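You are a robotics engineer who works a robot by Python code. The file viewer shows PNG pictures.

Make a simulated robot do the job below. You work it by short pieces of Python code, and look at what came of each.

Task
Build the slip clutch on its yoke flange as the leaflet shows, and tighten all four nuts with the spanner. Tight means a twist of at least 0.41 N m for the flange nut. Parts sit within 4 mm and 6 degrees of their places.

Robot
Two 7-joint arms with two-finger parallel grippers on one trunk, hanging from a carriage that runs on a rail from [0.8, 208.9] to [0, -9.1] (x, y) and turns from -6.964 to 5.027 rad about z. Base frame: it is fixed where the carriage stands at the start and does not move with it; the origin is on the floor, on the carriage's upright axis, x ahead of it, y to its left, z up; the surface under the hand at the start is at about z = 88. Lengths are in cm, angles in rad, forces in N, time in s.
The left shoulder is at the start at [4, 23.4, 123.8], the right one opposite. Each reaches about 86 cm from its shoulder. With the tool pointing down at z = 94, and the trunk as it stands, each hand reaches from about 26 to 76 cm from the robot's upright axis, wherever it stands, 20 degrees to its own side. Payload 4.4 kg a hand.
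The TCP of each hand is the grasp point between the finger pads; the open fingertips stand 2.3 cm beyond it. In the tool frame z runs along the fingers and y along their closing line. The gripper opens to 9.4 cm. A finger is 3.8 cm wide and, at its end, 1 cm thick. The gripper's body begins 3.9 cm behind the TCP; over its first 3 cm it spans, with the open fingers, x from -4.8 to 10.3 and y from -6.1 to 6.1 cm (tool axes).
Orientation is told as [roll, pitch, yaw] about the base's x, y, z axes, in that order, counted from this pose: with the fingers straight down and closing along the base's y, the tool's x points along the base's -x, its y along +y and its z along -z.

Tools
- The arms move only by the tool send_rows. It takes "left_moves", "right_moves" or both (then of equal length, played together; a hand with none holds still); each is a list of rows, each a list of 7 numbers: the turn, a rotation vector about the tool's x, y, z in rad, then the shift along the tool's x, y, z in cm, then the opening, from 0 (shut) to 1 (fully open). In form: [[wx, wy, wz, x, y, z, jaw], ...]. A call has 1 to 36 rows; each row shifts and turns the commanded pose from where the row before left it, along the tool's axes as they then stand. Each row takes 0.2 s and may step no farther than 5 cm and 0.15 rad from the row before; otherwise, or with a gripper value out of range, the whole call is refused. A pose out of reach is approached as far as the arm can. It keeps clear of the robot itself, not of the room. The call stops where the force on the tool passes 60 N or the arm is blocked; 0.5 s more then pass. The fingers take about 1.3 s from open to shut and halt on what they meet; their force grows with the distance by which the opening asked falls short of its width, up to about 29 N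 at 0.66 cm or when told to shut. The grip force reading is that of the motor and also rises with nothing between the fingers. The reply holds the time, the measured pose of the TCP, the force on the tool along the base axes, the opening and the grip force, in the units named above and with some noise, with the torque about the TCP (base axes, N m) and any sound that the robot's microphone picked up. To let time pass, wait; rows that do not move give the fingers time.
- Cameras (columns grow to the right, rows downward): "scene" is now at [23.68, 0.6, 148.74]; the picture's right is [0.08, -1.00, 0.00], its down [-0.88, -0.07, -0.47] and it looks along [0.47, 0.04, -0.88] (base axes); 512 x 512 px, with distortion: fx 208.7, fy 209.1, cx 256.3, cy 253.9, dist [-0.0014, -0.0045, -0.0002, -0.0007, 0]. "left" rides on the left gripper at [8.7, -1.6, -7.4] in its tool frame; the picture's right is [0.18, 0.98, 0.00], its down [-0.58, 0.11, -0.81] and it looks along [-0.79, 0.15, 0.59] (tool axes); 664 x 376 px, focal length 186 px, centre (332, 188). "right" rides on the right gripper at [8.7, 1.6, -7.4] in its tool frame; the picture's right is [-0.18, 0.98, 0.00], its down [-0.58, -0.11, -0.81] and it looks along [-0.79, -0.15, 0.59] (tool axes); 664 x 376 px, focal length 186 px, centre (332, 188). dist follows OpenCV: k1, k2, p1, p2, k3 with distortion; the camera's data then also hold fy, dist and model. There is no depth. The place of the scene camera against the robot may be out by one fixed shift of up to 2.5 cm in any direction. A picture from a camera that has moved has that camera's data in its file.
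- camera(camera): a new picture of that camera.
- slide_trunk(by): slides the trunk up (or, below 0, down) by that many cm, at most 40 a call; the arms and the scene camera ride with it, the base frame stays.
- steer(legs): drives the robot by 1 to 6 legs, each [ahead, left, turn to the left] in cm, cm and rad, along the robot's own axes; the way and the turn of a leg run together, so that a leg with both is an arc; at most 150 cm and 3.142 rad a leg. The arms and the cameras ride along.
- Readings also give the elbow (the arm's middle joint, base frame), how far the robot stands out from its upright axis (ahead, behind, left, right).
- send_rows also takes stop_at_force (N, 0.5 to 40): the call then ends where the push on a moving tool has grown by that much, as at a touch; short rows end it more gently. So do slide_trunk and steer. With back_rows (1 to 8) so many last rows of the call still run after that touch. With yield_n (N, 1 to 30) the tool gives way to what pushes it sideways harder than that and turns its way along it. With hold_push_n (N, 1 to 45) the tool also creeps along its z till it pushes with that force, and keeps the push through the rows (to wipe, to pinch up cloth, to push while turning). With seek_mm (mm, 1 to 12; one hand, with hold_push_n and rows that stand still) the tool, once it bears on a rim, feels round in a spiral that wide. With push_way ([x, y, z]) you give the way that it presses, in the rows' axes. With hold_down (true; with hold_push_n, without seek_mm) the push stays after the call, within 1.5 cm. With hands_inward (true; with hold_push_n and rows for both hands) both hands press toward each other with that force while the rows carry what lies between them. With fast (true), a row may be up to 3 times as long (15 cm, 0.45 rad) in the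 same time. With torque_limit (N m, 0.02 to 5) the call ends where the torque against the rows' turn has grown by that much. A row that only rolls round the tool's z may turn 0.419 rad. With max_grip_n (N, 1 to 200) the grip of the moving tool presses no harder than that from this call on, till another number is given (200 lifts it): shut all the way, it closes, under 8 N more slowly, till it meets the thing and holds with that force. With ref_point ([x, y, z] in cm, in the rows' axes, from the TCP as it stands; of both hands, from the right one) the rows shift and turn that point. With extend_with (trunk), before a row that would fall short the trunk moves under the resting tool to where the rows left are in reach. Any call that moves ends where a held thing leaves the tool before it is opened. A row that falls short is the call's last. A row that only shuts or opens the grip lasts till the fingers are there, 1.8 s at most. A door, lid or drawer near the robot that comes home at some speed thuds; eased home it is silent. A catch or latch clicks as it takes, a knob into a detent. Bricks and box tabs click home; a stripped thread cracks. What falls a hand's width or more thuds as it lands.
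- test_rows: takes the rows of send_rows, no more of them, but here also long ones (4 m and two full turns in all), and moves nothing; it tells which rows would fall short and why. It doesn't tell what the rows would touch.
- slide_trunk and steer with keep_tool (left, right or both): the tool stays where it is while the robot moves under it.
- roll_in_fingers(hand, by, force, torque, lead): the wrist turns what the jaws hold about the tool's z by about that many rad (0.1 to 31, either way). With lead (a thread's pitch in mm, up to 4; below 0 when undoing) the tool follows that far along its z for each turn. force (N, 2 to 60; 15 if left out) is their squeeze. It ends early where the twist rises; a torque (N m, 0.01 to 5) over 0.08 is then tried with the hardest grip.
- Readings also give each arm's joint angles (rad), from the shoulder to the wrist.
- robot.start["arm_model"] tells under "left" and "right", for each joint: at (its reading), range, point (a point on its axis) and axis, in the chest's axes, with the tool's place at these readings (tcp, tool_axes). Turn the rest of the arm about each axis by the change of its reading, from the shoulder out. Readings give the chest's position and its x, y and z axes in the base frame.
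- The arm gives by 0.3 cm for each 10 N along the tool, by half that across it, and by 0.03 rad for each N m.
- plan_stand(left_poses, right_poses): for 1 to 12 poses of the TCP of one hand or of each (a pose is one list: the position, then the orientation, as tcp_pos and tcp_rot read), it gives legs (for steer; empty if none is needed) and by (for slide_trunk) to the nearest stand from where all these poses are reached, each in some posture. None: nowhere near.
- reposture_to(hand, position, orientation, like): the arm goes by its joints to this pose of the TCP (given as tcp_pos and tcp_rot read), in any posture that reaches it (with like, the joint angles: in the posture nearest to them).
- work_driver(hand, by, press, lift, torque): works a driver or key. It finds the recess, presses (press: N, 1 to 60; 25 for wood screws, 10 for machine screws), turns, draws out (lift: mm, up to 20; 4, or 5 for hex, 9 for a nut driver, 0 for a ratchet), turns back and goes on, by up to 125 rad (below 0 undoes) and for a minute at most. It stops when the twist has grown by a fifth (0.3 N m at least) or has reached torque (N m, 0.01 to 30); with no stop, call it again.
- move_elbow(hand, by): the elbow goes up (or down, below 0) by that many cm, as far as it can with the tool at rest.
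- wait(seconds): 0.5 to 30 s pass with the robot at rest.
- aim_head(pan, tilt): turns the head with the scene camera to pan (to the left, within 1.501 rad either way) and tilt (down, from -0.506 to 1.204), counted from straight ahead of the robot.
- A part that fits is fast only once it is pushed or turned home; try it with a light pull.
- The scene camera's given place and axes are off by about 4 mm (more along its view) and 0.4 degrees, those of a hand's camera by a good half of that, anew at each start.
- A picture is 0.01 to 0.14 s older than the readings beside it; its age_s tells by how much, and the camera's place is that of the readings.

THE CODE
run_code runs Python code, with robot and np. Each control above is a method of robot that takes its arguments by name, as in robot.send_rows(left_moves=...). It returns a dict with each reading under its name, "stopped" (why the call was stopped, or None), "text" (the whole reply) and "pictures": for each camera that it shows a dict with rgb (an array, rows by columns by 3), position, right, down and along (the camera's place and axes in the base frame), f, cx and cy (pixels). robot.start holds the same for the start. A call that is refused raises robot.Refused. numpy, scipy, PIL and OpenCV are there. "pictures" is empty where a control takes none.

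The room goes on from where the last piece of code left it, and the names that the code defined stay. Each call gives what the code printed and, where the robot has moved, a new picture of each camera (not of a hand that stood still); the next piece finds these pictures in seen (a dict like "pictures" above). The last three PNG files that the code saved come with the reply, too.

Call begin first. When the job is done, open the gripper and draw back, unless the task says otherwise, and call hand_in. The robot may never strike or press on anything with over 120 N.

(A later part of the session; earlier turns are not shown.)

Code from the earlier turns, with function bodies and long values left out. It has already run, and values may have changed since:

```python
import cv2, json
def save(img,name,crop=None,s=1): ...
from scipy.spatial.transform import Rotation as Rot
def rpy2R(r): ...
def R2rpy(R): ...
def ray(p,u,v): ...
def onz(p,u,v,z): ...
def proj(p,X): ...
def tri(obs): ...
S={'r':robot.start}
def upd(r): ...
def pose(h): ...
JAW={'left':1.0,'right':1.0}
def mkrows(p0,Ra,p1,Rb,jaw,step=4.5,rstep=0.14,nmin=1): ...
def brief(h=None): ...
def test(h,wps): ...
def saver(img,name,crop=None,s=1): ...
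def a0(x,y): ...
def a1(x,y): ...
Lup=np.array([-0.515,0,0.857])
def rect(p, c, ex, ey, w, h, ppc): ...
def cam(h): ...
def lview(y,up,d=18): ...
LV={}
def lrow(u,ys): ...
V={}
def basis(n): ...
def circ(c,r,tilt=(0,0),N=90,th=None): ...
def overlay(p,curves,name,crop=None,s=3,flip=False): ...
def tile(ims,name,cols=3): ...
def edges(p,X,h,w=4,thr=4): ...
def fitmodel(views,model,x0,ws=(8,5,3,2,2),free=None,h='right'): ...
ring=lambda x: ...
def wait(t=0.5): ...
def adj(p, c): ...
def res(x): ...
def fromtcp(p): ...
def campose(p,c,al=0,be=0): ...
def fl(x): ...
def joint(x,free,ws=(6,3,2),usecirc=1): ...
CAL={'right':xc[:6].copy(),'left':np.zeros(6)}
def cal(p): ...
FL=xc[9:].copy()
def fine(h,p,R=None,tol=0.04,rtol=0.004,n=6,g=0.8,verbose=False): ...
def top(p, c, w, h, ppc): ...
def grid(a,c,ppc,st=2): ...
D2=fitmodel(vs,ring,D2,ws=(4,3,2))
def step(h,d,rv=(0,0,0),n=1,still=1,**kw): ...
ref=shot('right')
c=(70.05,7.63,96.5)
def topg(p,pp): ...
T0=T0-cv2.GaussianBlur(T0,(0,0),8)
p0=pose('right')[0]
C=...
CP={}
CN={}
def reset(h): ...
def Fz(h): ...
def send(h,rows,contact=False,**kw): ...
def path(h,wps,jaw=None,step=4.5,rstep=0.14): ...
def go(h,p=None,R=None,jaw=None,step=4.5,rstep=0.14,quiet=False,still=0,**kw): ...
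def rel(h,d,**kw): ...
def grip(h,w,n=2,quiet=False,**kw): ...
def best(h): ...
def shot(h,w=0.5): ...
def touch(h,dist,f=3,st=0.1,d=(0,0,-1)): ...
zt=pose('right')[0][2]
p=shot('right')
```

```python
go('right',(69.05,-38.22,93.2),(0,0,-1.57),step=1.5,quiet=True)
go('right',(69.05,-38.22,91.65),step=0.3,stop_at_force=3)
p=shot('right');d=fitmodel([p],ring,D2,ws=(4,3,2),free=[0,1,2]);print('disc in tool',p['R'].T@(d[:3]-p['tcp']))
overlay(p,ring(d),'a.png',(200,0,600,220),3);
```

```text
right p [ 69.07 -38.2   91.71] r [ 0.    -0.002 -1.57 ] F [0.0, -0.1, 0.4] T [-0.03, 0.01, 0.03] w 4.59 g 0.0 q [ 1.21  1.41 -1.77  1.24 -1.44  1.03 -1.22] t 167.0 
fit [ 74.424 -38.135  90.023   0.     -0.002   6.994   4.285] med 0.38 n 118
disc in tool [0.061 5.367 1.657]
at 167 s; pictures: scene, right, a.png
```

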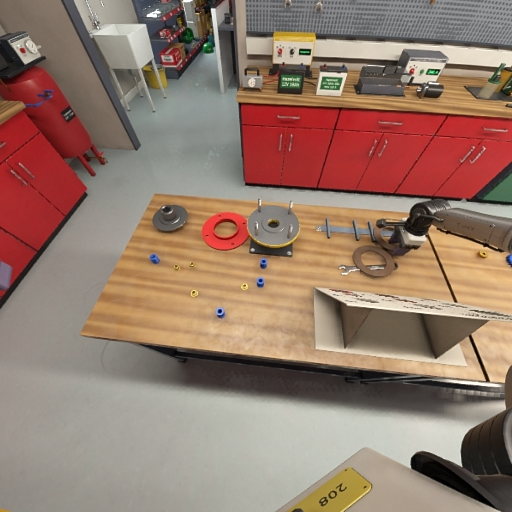

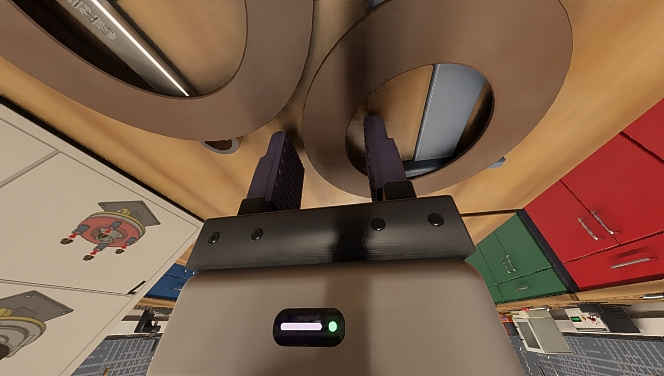

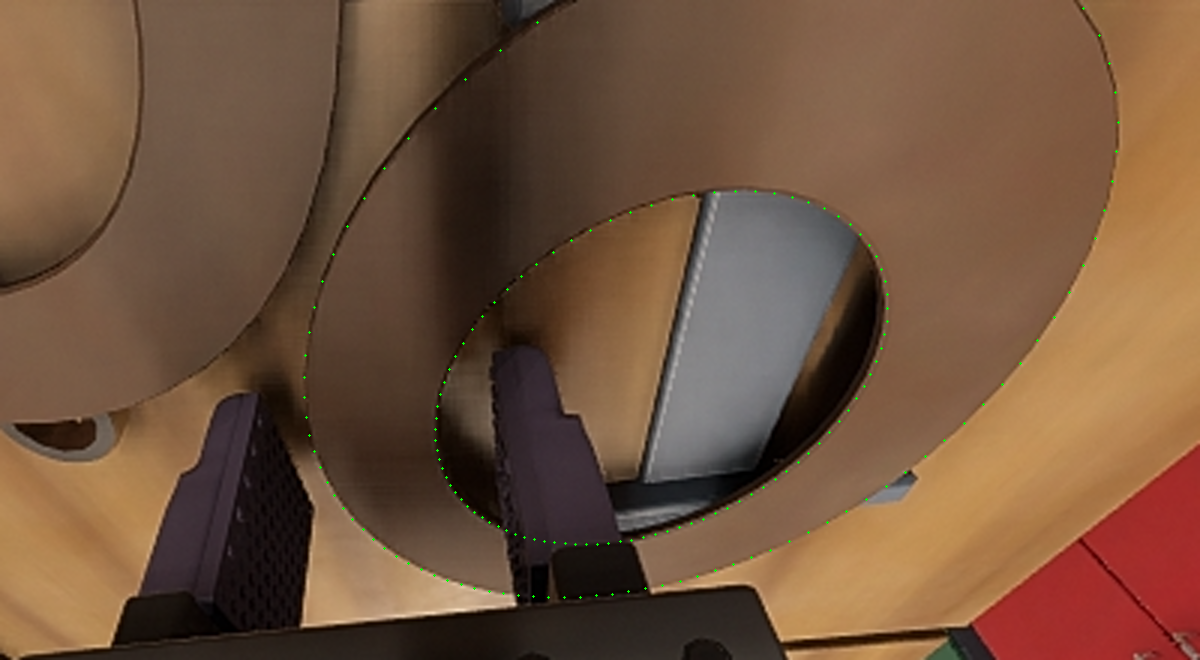

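```python
grip('right',0,n=3,max_grip_n=18)
rel('right',(0,0,1.5),step=0.4)
rel('right',(0,0,3),step=1)
def intool(p):
    q=dict(p);R=p['R'];F=np.diag([-1.,1,-1]) # frame: tool flipped so z is up
    q['position']=F@R.T@(p['position']-p['tcp'])
    for k in('right','down','along'): q[k]=F@R.T@p[k]
    return q
p=shot('right');q=intool(p)
dh=fitmodel([q],ring,[0,5.4,-1.7,0,0,6.994,4.285],ws=(6,4,3,2),free=range(5))
overlay(q,ring(dh),'a.png',(200,0,600,220),3);
```

```text
right p [ 69.06 -38.17  91.69] r [ 0.    -0.002 -1.57 ] F [0.6, 0.8, -0.2] T [-0.01, 0.01, 0.0] w 3.14 g 15.7 q [ 1.21  1.41 -1.77  1.24 -1.44  1.03 -1.22] t 169.0 
right p [ 69.15 -38.09  93.03] r [-0.002 -0.002 -1.57 ] F [-0.1, -0.3, -1.0] T [0.0, 0.02, -0.02] w 3.13 g 15.9 q [ 1.23  1.43 -1.76  1.27 -1.45  1.06 -1.21] t 170.1 
right p [ 69.11 -38.27  96.19] r [-0.002 -0.002 -1.57 ] F [1.2, 0.3, -1.3] T [0.0, 0.05, 0.01] w 3.13 g 16.8 q [ 1.28  1.47 -1.72  1.31 -1.48  1.14 -1.2 ] t 171.1 
fit [-0.111  5.371 -1.698  0.    -0.006  6.994  4.285] med 0.28 n 112
at 172 s; pictures: scene, right, a.png
```

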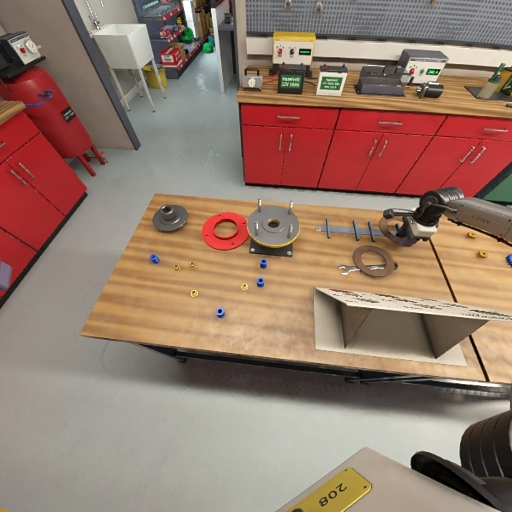

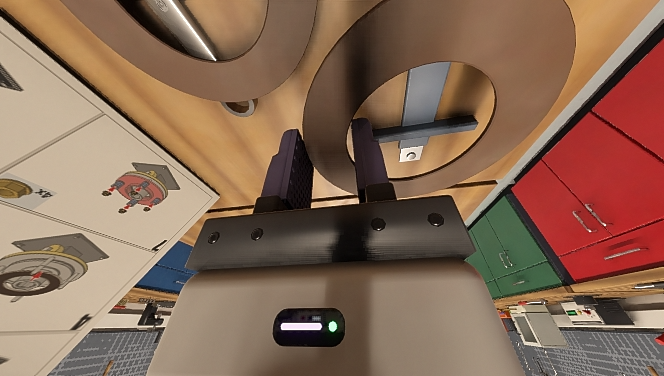

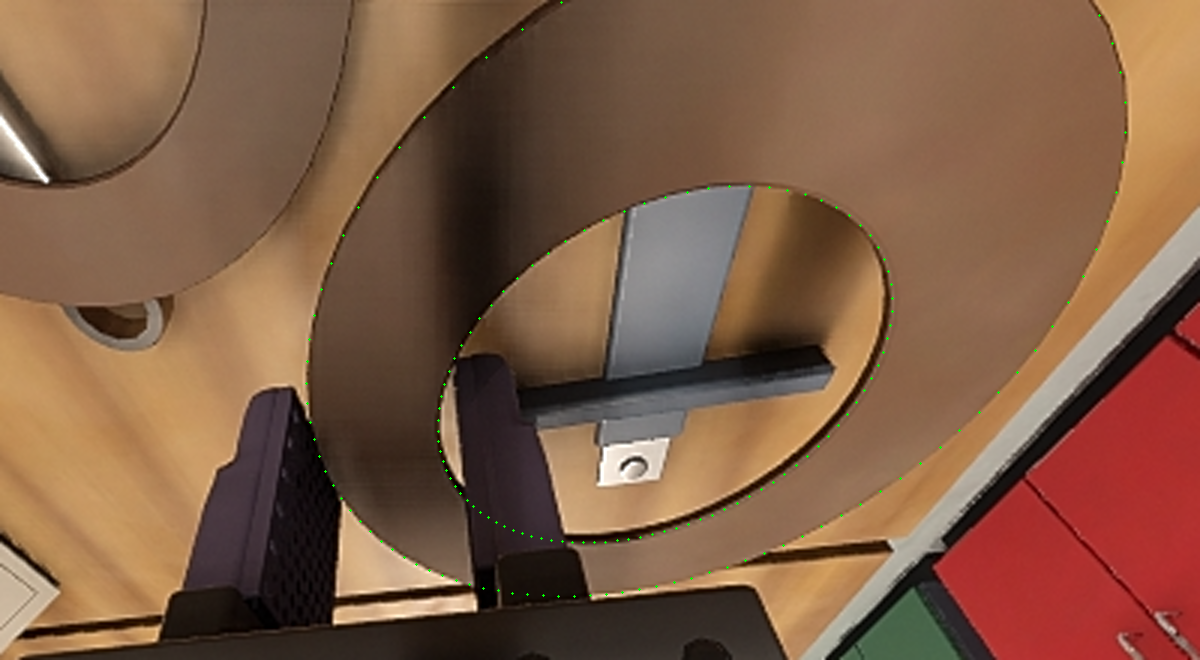

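```python
rel('right',(0,0,12),step=2,quiet=True)
FC=np.array([70.05,7.63])
def over(h,off,xy,z,R):
    R=rpy2R(R) if np.shape(R)==(3,) else R
    t=np.r_[xy,z];o=R@np.array(off);t[:2]-=o[:2];return t
RA=rpy2R((0,0,-np.pi/2))
go('right',over('right',(0.11,5.37,1.7),FC,108,RA),RA,step=2.5)
go('right',over('right',(0.11,5.37,1.7),FC,105.8,RA),RA,step=1)
p=shot('right');q=intool(p)
dh=fitmodel([q],ring,dh,ws=(4,3,2),free=range(5))
st,M=fl(FL)
overlay(p,[st,circ((*FC,96.6),4.15),M[1]],'a.png',(200,0,600,220),3);
```

```text
right p [ 64.79   7.6  107.8 ] r [-0.002 -0.002 -1.57 ] F [0.2, -0.1, -0.9] T [-0.01, 0.04, 0.02] w 3.13 g 16.0 q [ 1.47  0.76 -1.52  1.5  -1.64  1.55 -0.28] t 177.5 
right p [ 64.63   7.66 105.7 ] r [-0.002 -0.002 -1.57 ] F [0.2, -0.7, -0.5] T [-0.03, 0.03, -0.04] w 3.13 g 16.8 q [ 1.44  0.75 -1.53  1.5  -1.66  1.52 -0.28] t 178.4 
fit [-0.11   5.39  -1.736 -0.002 -0.008  6.994  4.285] med 0.28 n 115
at 179 s; pictures: scene, right, a.png
```

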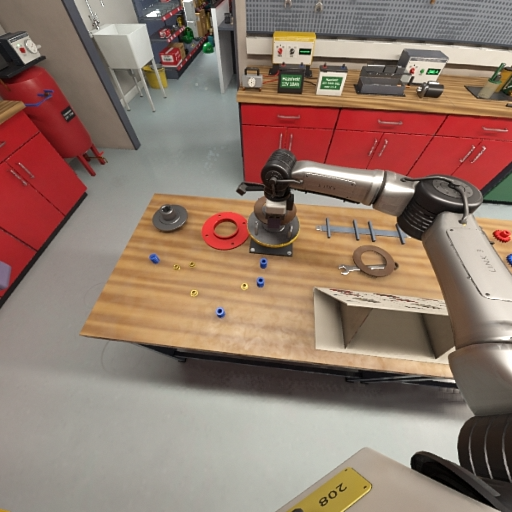

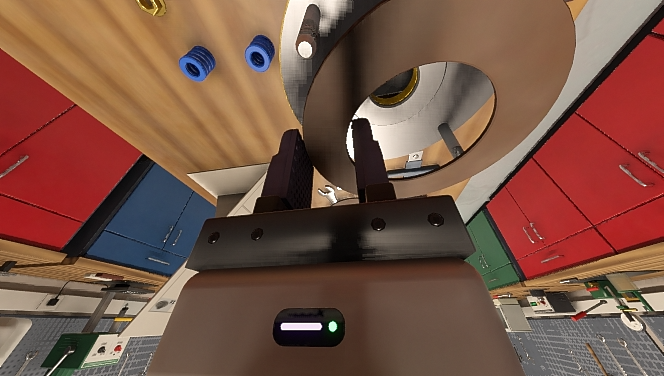

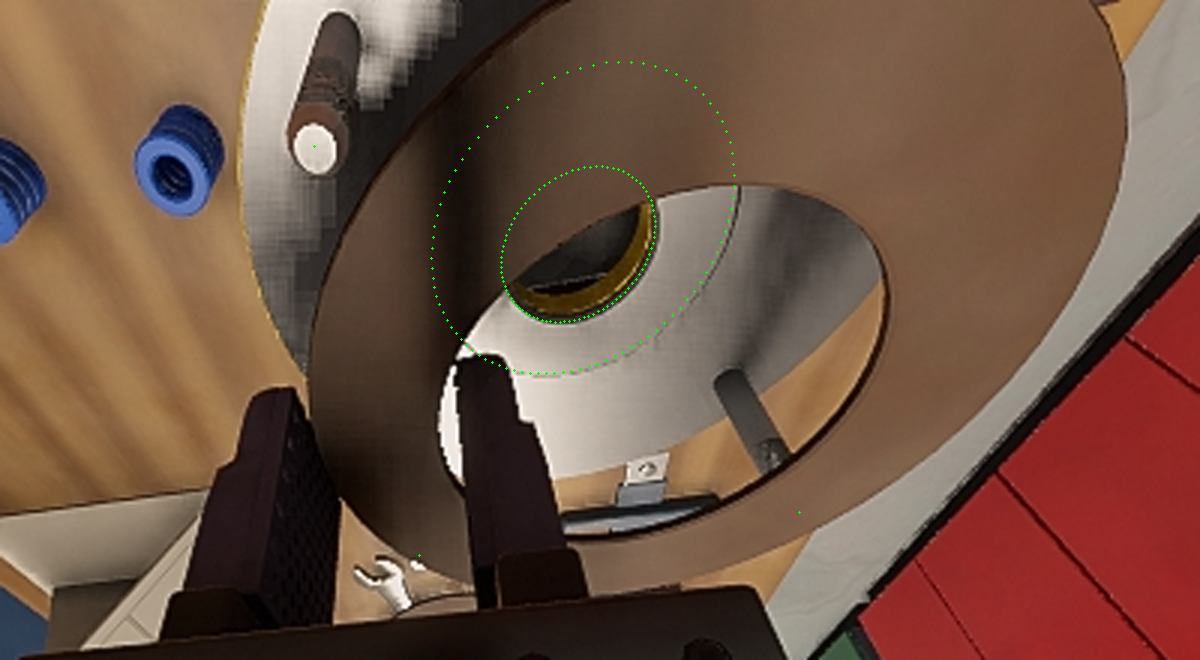

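```python
go('right',over('right',(0.11,5.39,1.7),FC+[0.03,0],99.45,RA),RA,step=0.4,stop_at_force=3)
p=shot('right');q=intool(p)
dh=fitmodel([q],ring,dh,ws=(3,2),free=range(5))
def t2w(p,x): return p['tcp']+p['R']@(np.array(x[:3])*[-1,1,-1])
print('disc',t2w(p,dh))
hh=fitmodel([p],lambda x:[circ(x[:3],2.134)],[*FC,96.74],ws=(4,3,2),free=[0,1])
overlay(p,[circ((*hh[:2],96.6),4.15),circ(hh,2.134),circ((*t2w(p,dh)[:2],96.6),4.285,N=40)],'a.png',(300,20,540,200),5);
```

```text
right p [64.68  7.63 99.35] r [-0.002 -0.002 -1.57 ] F [-0.7, 1.0, -0.3] T [-0.05, 0.01, 0.01] w 3.13 g 15.5 q [ 1.34  0.73 -1.56  1.44 -1.72  1.41 -0.3 ] t 182.6 
fit [-0.095  5.376 -1.745  0.006 -0.012  6.994  4.285] med 0.37 n 108
disc [70.048  7.677 97.623]
fit [70.065  7.509 96.74 ] med 0.4 n 53
at 183 s; pictures: scene, right, a.png
```

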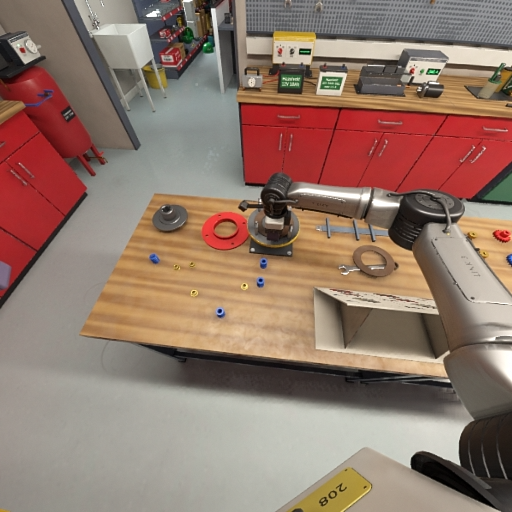

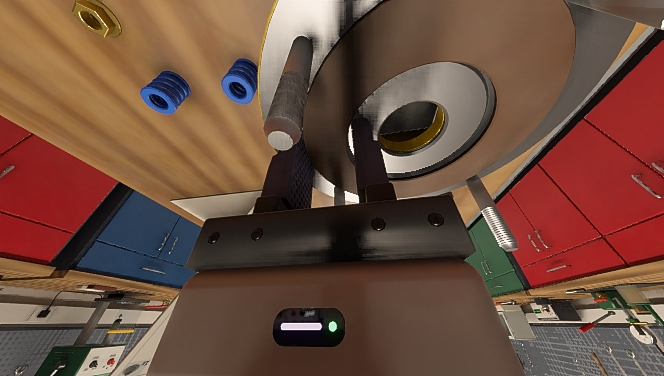

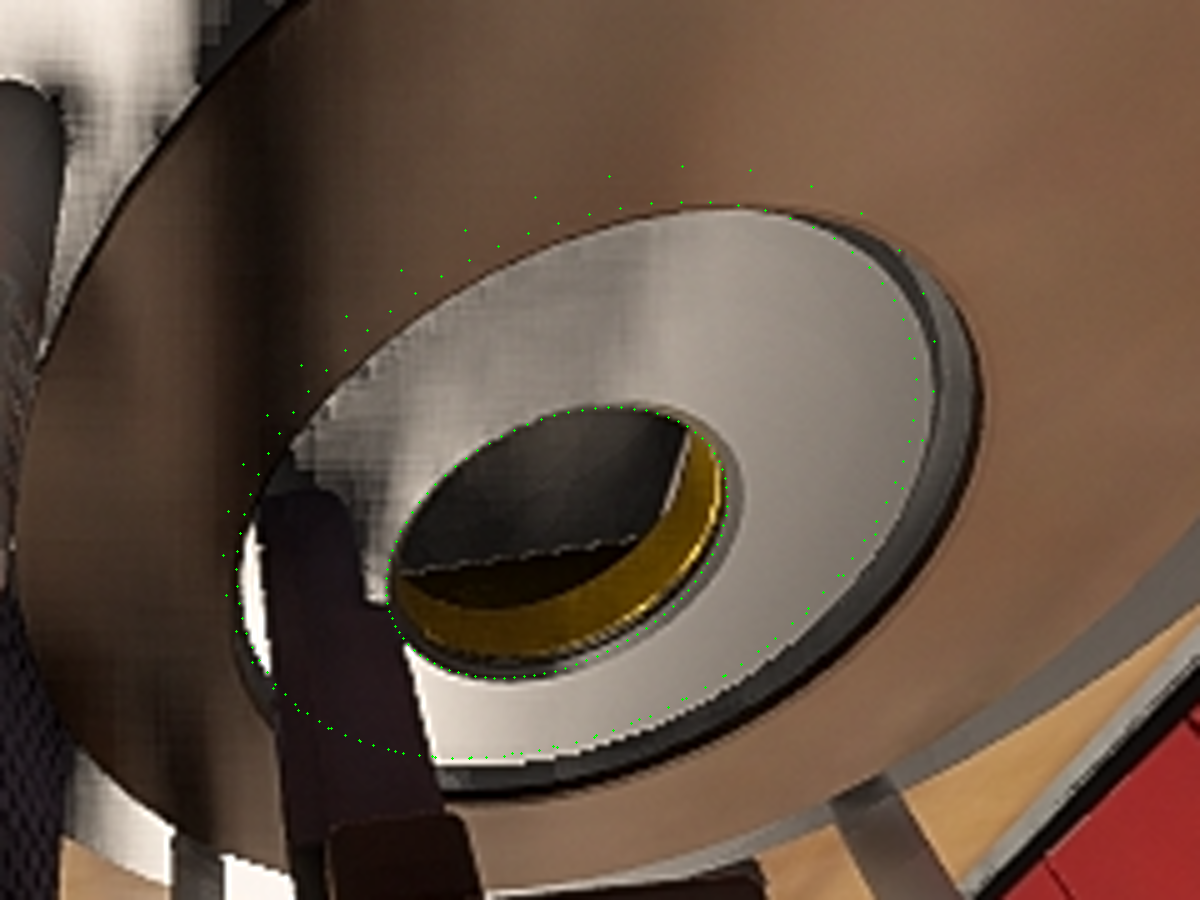

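```python
touch('right',0.8,f=2.5)
grip('right',3.9,n=3)
p=shot('right');save(p,'a.png',(200,0,600,220),3)
rel('right',(0,0,2),step=0.5,quiet=True);rel('right',(0,0,7),step=2,quiet=True)
go('right',(70,9.5,109),RA,jaw=1)
p=shot('right');V['c1']=p
d=fitmodel([p],ring,[*FC,96.8,0,0,6.994,4.285],ws=(4,3,2),free=range(5))
overlay(p,ring(d),'b.png',(220,0,460,180),5);
```

```text
right p [64.73  7.59 99.11] r [-0.002 -0.002 -1.57 ] F [-0.4, 0.6, 0.6] T [0.01, -0.02, 0.01] w 3.13 g 16.0 q [ 1.34  0.73 -1.56  1.44 -1.73  1.41 -0.3 ] t 184.6 STOP stopped in row 5 (right hand): the force on the tool changed by as much as was asked; the commanded pose now lies on the row's line, as far along as the tool got
right p [64.83  7.53 99.  ] r [-0.002 -0.002 -1.57 ] F [-1.7, 0.7, 0.8] T [-0.01, 0.01, 0.01] w 3.13 g 15.7 q [ 1.34  0.73 -1.56  1.44 -1.73  1.41 -0.3 ] t 185.2 
right p [64.84  7.53 99.  ] r [-0.002 -0.002 -1.57 ] F [1.0, 0.2, 0.8] T [-0.01, 0.01, -0.01] w 3.93 g 0.1 q [ 1.34  0.73 -1.56  1.44 -1.73  1.41 -0.3 ] t 186.2 
right p [ 70.13   9.55 109.1 ] r [ 0.006 -0.003 -1.572] F [0.4, -0.5, 1.7] T [0.02, -0.02, 0.0] w 9.41 g 0.0 q [ 1.48  0.65 -1.49  1.23 -1.65  1.57 -0.45] t 190.2 
fit [70.138  7.775 96.927 -0.001 -0.003  6.994  4.285] med 0.3 n 150
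at 191 s; pictures: scene, right, a.png, b.png
```

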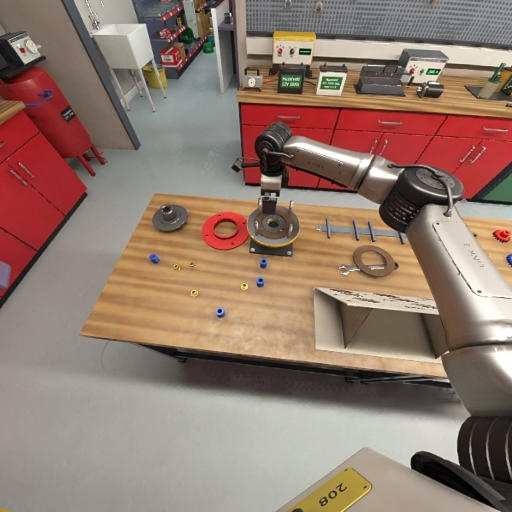

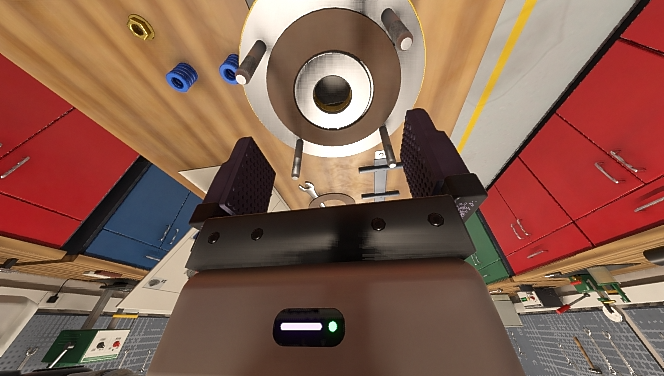

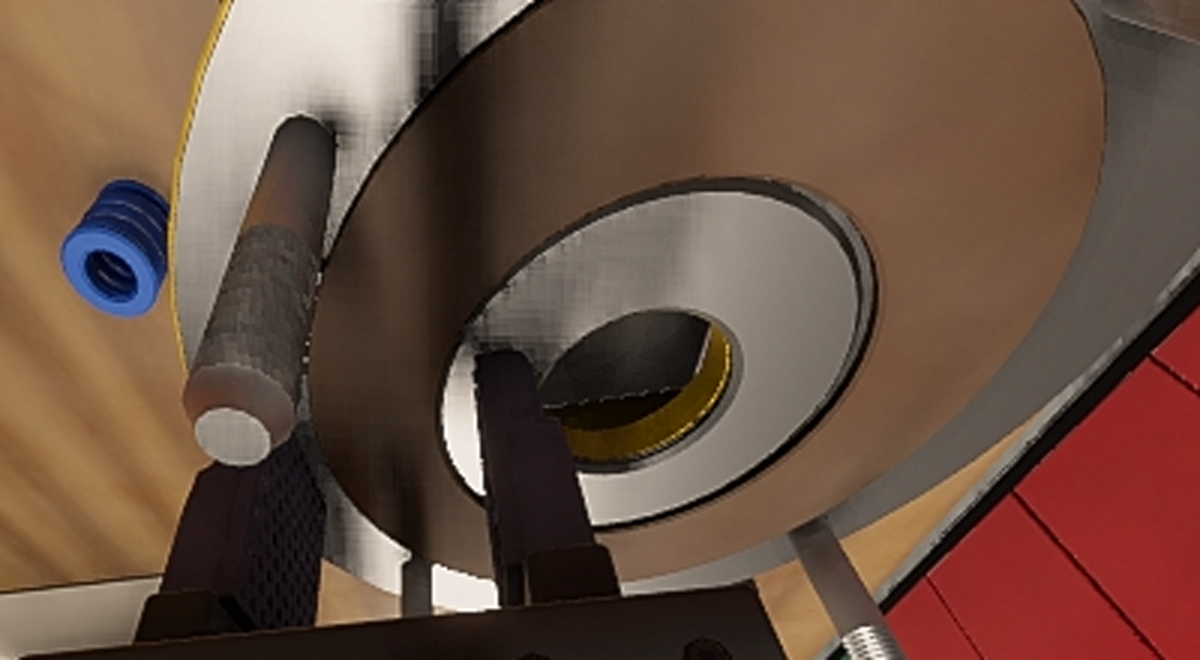

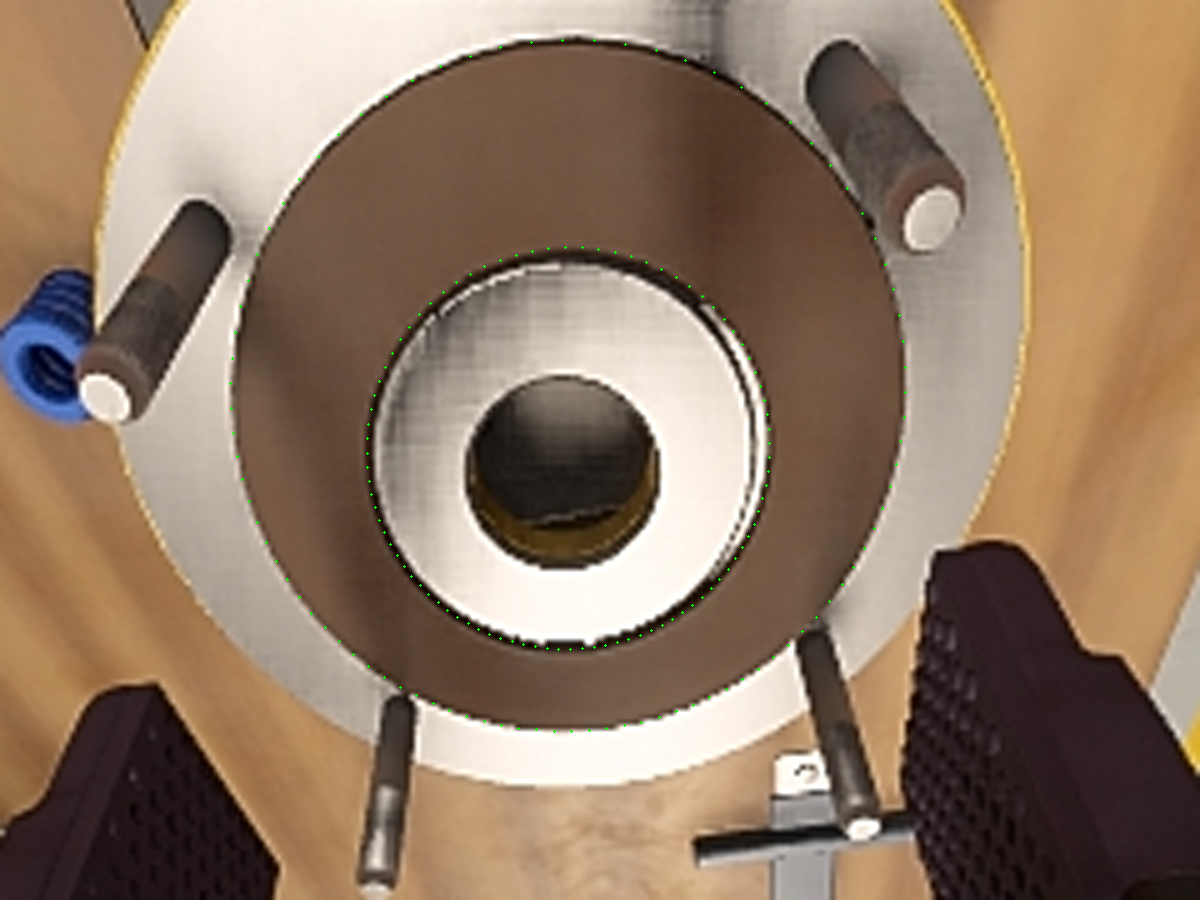

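```python
go('right',(62,8,116),RA,quiet=True)
def drive(dy,turn=0,**kw):
    x,y,th=S['r']['robot x, y, heading']
    legs=[]
    if dy: legs.append([float(dy*np.sin(th)+0.0037*dy*np.cos(th)),float(dy*np.cos(th)-0.0037*dy*np.sin(th)),0])
    if turn: legs.append([0,0,float(turn)])
    r=upd(robot.steer(legs=legs,**kw));wait(0.5);reset('left');reset('right');print(r['stopped'],S['r']['robot x, y, heading']);brief()
drive(38,0.15)
upd(robot.aim_head(pan=-0.8,tilt=1.0));
```

```text
None [0.05, 38.7, 0.688]
left p [ 19.97  92.1  128.58] r [-0.001 -0.002  0.687] F [0.2, 0.5, -0.6] T [0.02, -0.02, 0.01] w 9.39 g 0.1 q [ 1.63  0.89 -1.16  1.8  -1.42  2.   -2.19] t 195.5 
right p [ 60.38  55.05 115.92] r [-0.001 -0.001 -1.432] F [0.3, 0.0, -0.5] T [0.01, -0.04, 0.01] w 9.41 g 0.1 q [ 1.56  0.77 -1.44  1.61 -1.57  1.7  -0.19] t 195.5
at 197 s; pictures: scene, right, left
```

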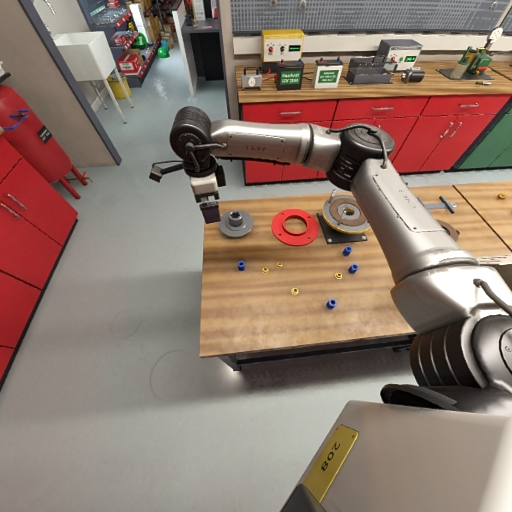

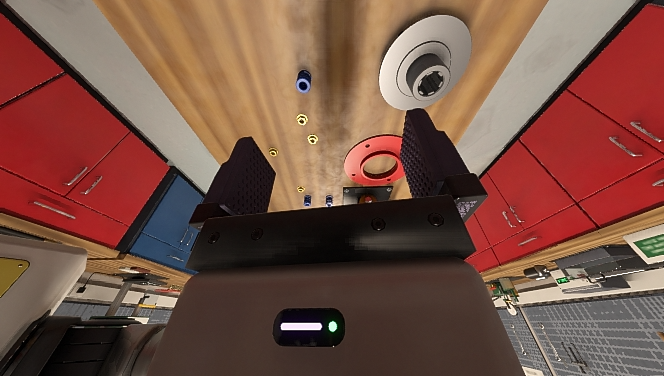

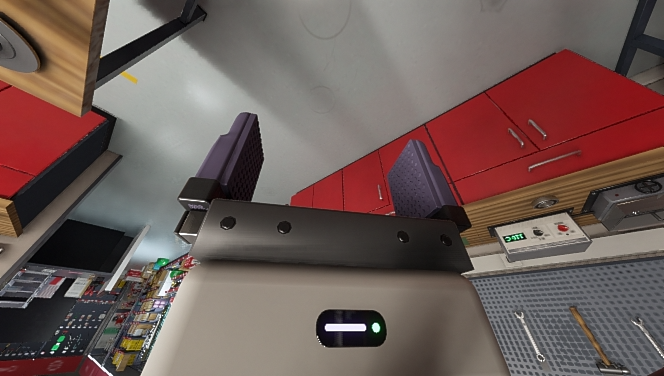

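```python
def viewat(h,xy,z,yaw,off=2,pitch=0):
    c=np.r_[xy,z]-off*np.array([np.cos(yaw),np.sin(yaw),0]);go(h,c,(0,pitch,yaw),quiet=True);return shot(h)
HV=[viewat('right',(74.5,49),106,y,o) for y,o in((-0.1,3),(-1.57,2),(-3.0,0),(-4.2,0))]
tile([cv2.resize(p['rgb'][0:180,200:480],None,fx=3,fy=3,interpolation=cv2.INTER_CUBIC) for p in HV],'a.png',2)
brief('right')
```

```text
right p [ 74.29  49.01 106.01] r [-0.004  0.     2.083] F [0.7, 0.2, -0.2] T [0.0, 0.01, 0.02] w 9.41 g 0.1 q [ 1.41  0.78 -1.43  1.15 -1.69  1.54  2.1 ] t 208.6
at 209 s; pictures: scene, right, a.png
```

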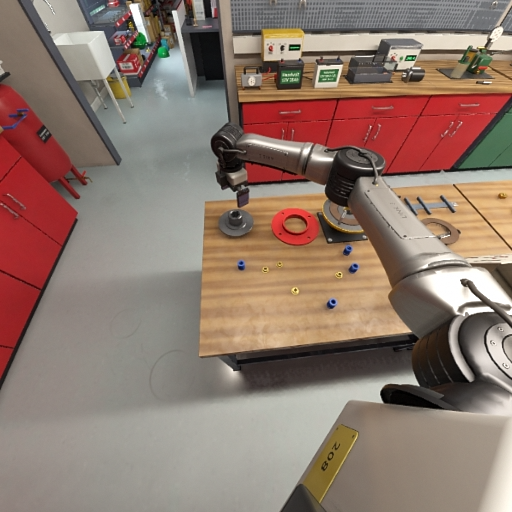

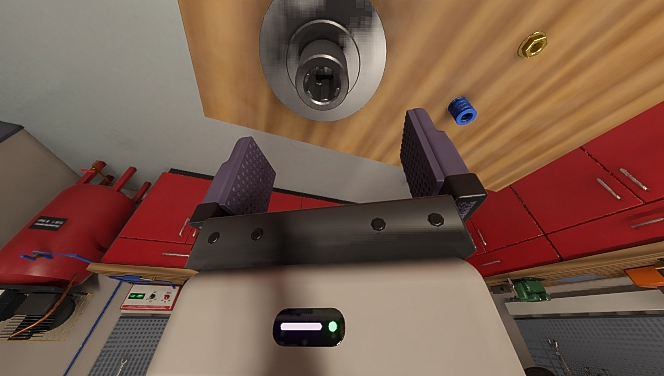

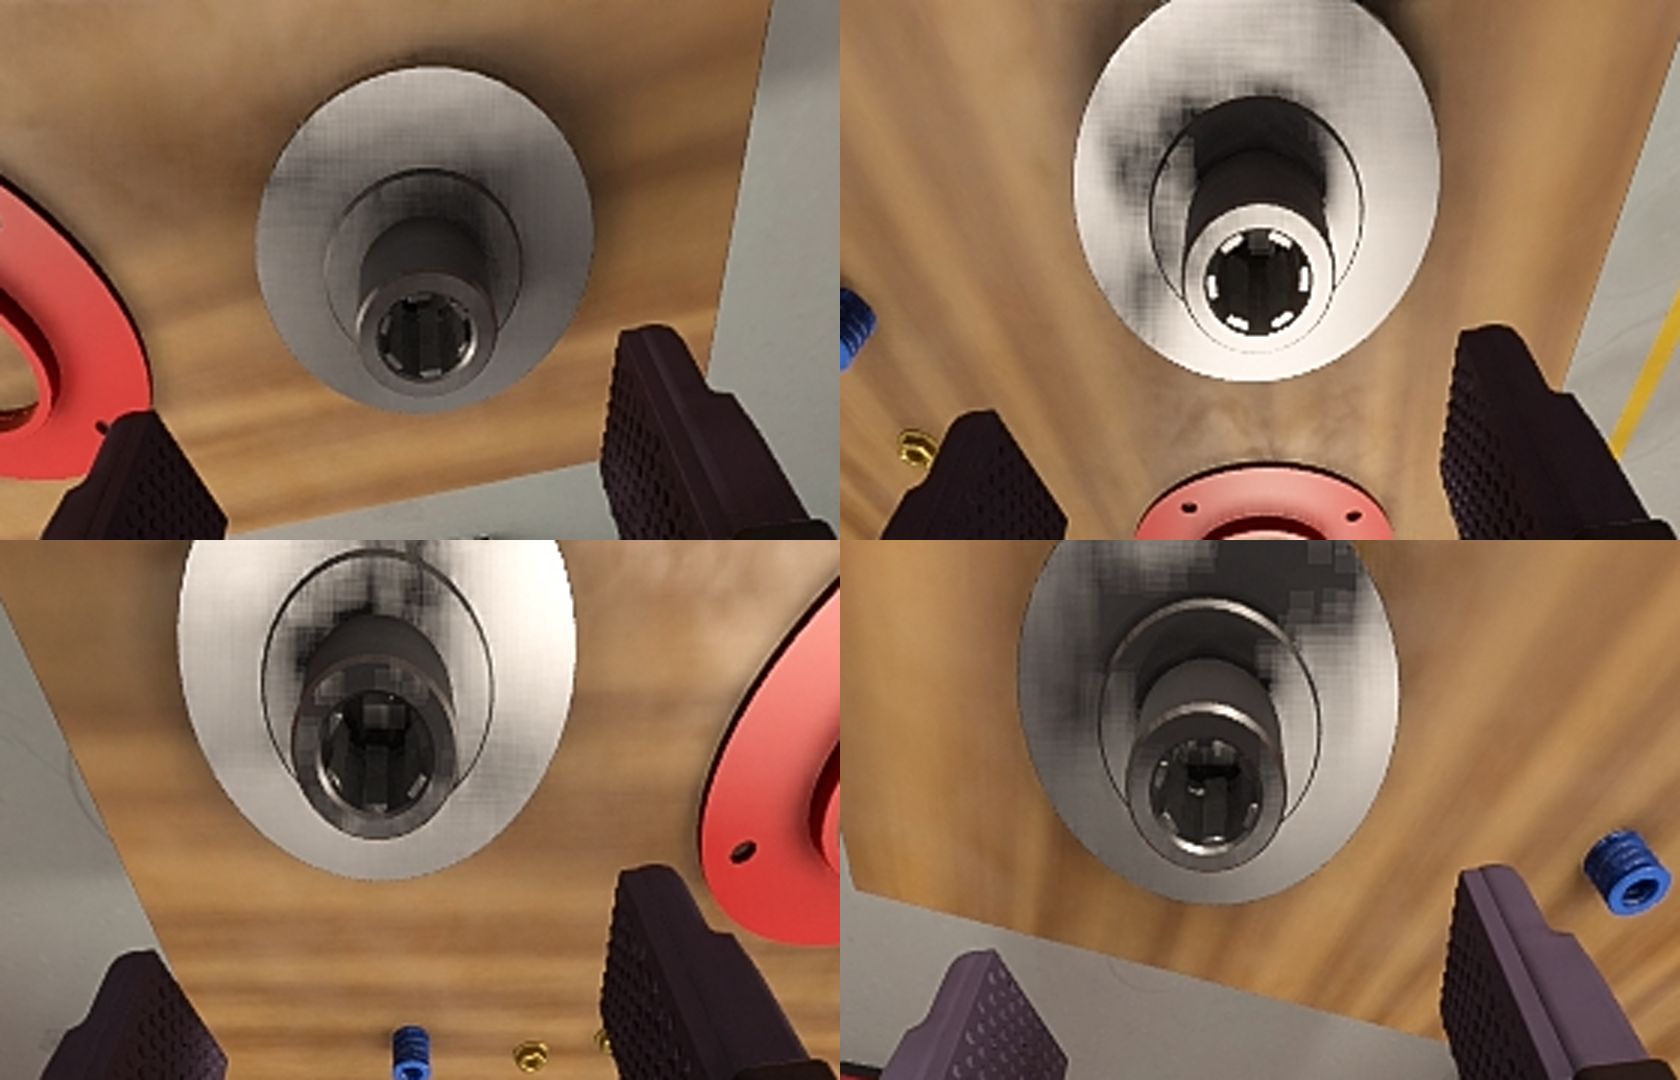

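```python
def tp(k,x,y,W=840,H=540,s=3,o=(200,0),cols=2): return ((x-k%cols*W+.5)/s-.5+o[0],(y-k//cols*H+.5)/s-.5+o[1])
X,e=tri([(HV[k],*tp(k,*a)) for k,a in enumerate([(425,335),(1258,280),(376,752),(1203,795)])]);print(X,e)
hubm=lambda x:[circ((x[0],x[1],x[2]),x[3]),circ((x[0],x[1],x[2]+0.2),x[4]),circ((x[0],x[1],x[5]),x[6])]
HB=fitmodel(HV,hubm,[X[0],X[1],90,7,4.1,X[2],1.65],ws=(8,5,3,2,2))
tile([overlay(p,hubm(HB)+[circ((*HB[:2],HB[5]-.2),2.5,N=40)],None,(220,0,440,160),3) for p in HV],'a.png',2)
c,_=lview(-15,-13)
save(rect(LV[(-15,-13)],c+Lup*-0.85+[0,0.15,0],[0,1,0],-Lup,7,7,100),'b.png')
save(top(HV[1],(*HB[:2],HB[5]),7,7,100),'c.png')
```

```text
[75.247 49.573 93.921] [0.079, 0.099, 0.1, 0.102]
fit [75.197 49.553 89.915  7.009  4.214 94.249  1.904] med 0.43 n 880
at 209 s; pictures: a.png, b.png, c.png
```

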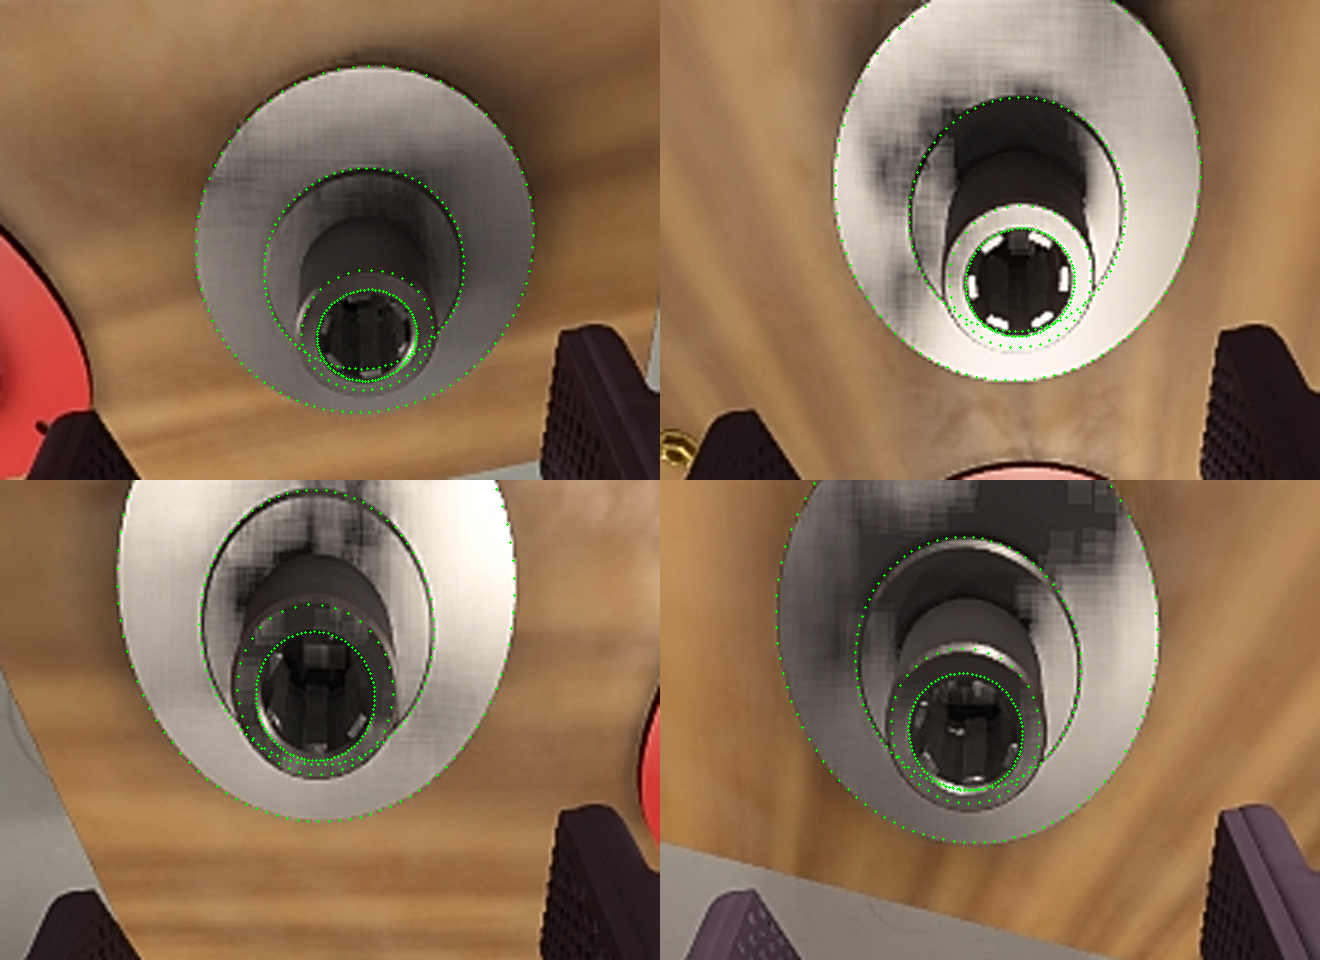

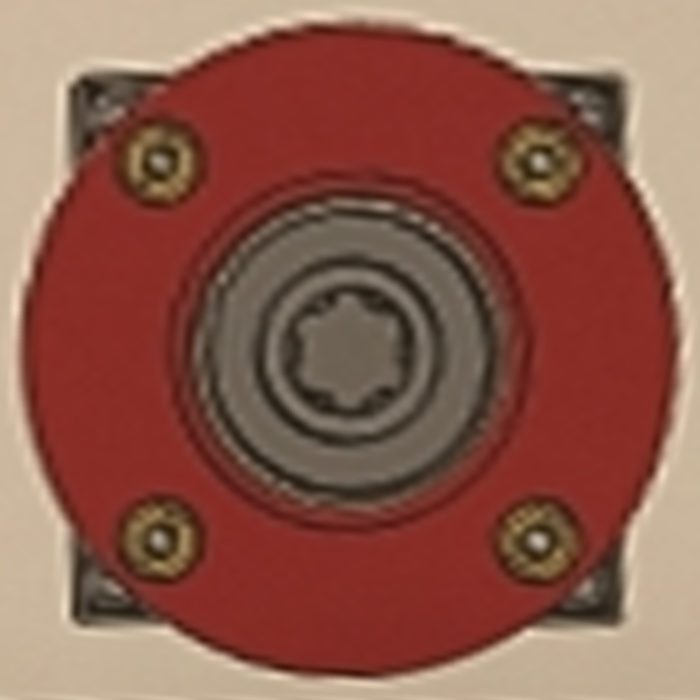

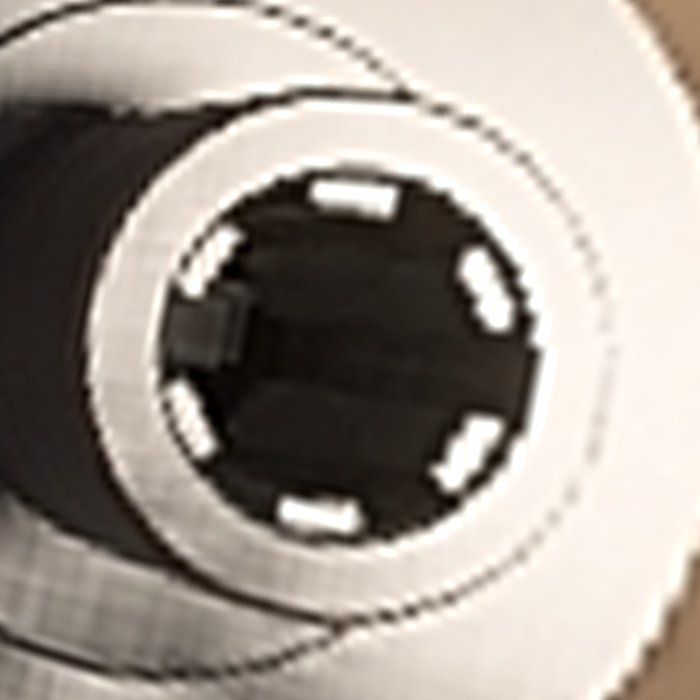

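```python
go('right',(75.2,49.55,104),(0,0,-2.6),quiet=True)
RH=rpy2R((0,0,-np.pi/2+0.42))
go('right',(75.2,49.55,99),RH,jaw=7.2/9.4,quiet=True)
p=shot('right');hb=fitmodel([p],hubm,HB,ws=(4,3,2),free=[0,1])
go('right',(*(hb[:2]+HB[:2])/2,93.0),RH,step=0.6,stop_at_force=4)
wait(1);F0=np.array(S['r']['right_mean force'])
grip('right',0,n=3,max_grip_n=200)
rel('right',(0,0,1.5),step=0.4,contact=True)
rel('right',(0,0,3),step=1,contact=True);wait(1);print(np.array(S['r']['right_mean force'])-F0,CP['right'][0])
p=shot('right');q=intool(p)
hh=fitmodel([q],hubm,[0,0,-3.1,7.009,4.214,1.25,1.904],ws=(6,4,3,2),free=[0,1,2])
overlay(q,hubm(hh),'a.png',(130,0,530,220),3);
```

```text
fit [74.969 49.593 89.915  7.009  4.214 94.249  1.904] med 0.69 n 58
right p [75.01 49.59 92.91] r [-0.003  0.    -1.149] F [-0.6, 0.4, -0.9] T [-0.03, -0.01, -0.02] w 7.19 g 0.1 q [ 1.25  0.67 -1.5   0.93 -1.69  1.31 -1.04] t 217.3 
right p [75.06 49.63 93.05] r [-0.002  0.    -1.149] F [-0.2, 0.3, 0.4] T [0.02, 0.01, 0.0] w 0.0 g 21.5 q [ 1.25  0.67 -1.5   0.92 -1.69  1.32 -1.04] t 220.3 
right p [75.03 49.62 94.56] r [-0.002  0.002 -1.15 ] F [0.0, -0.3, 0.2] T [0.02, -0.02, -0.03] w 0.0 g 21.5 q [ 1.27  0.68 -1.5   0.95 -1.69  1.34 -1.03] t 221.5 
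right p [75.21 49.74 97.48] r [-0.002  0.002 -1.148] F [-0.7, -0.7, 0.6] T [0.02, -0.02, 0.01] w 0.0 g 21.3 q [ 1.3   0.7  -1.48  0.98 -1.7   1.38 -1.02] t 222.6 
[-0.15  0.23  0.18] [75.069 49.577 97.482]
fit [-0.008 -0.202 -3.189  7.009  4.214  1.25   1.904] med 0.53 n 50
at 224 s; pictures: scene, right, a.png
```

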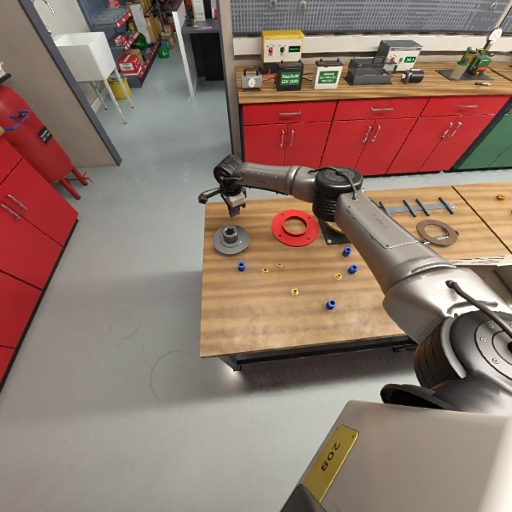

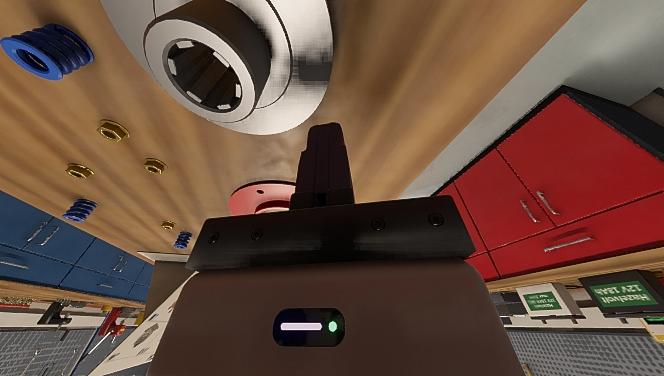

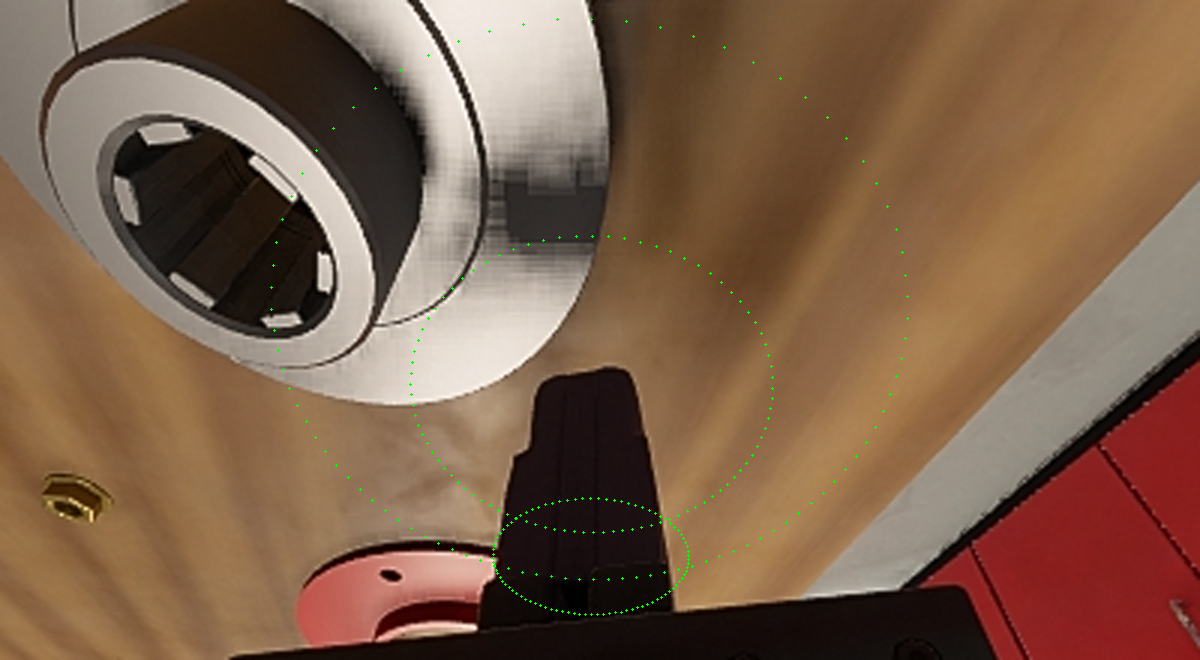

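```python
print(onz(p,130+215/3,222/3,94.25))
X=onz(p,130+215/3,222/3,94.25)
rel('right',(0,0,8.5),quiet=True);grip('right',9.4,n=1,quiet=True)
HV=[viewat('right',X[:2],106,y,o) for y,o in((-1.15,2),(-2.6,0),(-0.1,3))]
HB2=fitmodel(HV,hubm,[*X[:2],*HB[2:]],ws=(8,5,3,2,2),free=[0,1,2,5])
tile([overlay(p,hubm(HB2),None,(220,0,440,160),3) for p in HV],'a.png',3)
```

```text
[67.449 52.28  94.25 ]
fit [67.701 51.912 89.945  7.009  4.214 94.344  1.904] med 0.49 n 672
at 236 s; pictures: scene, right, a.png
```

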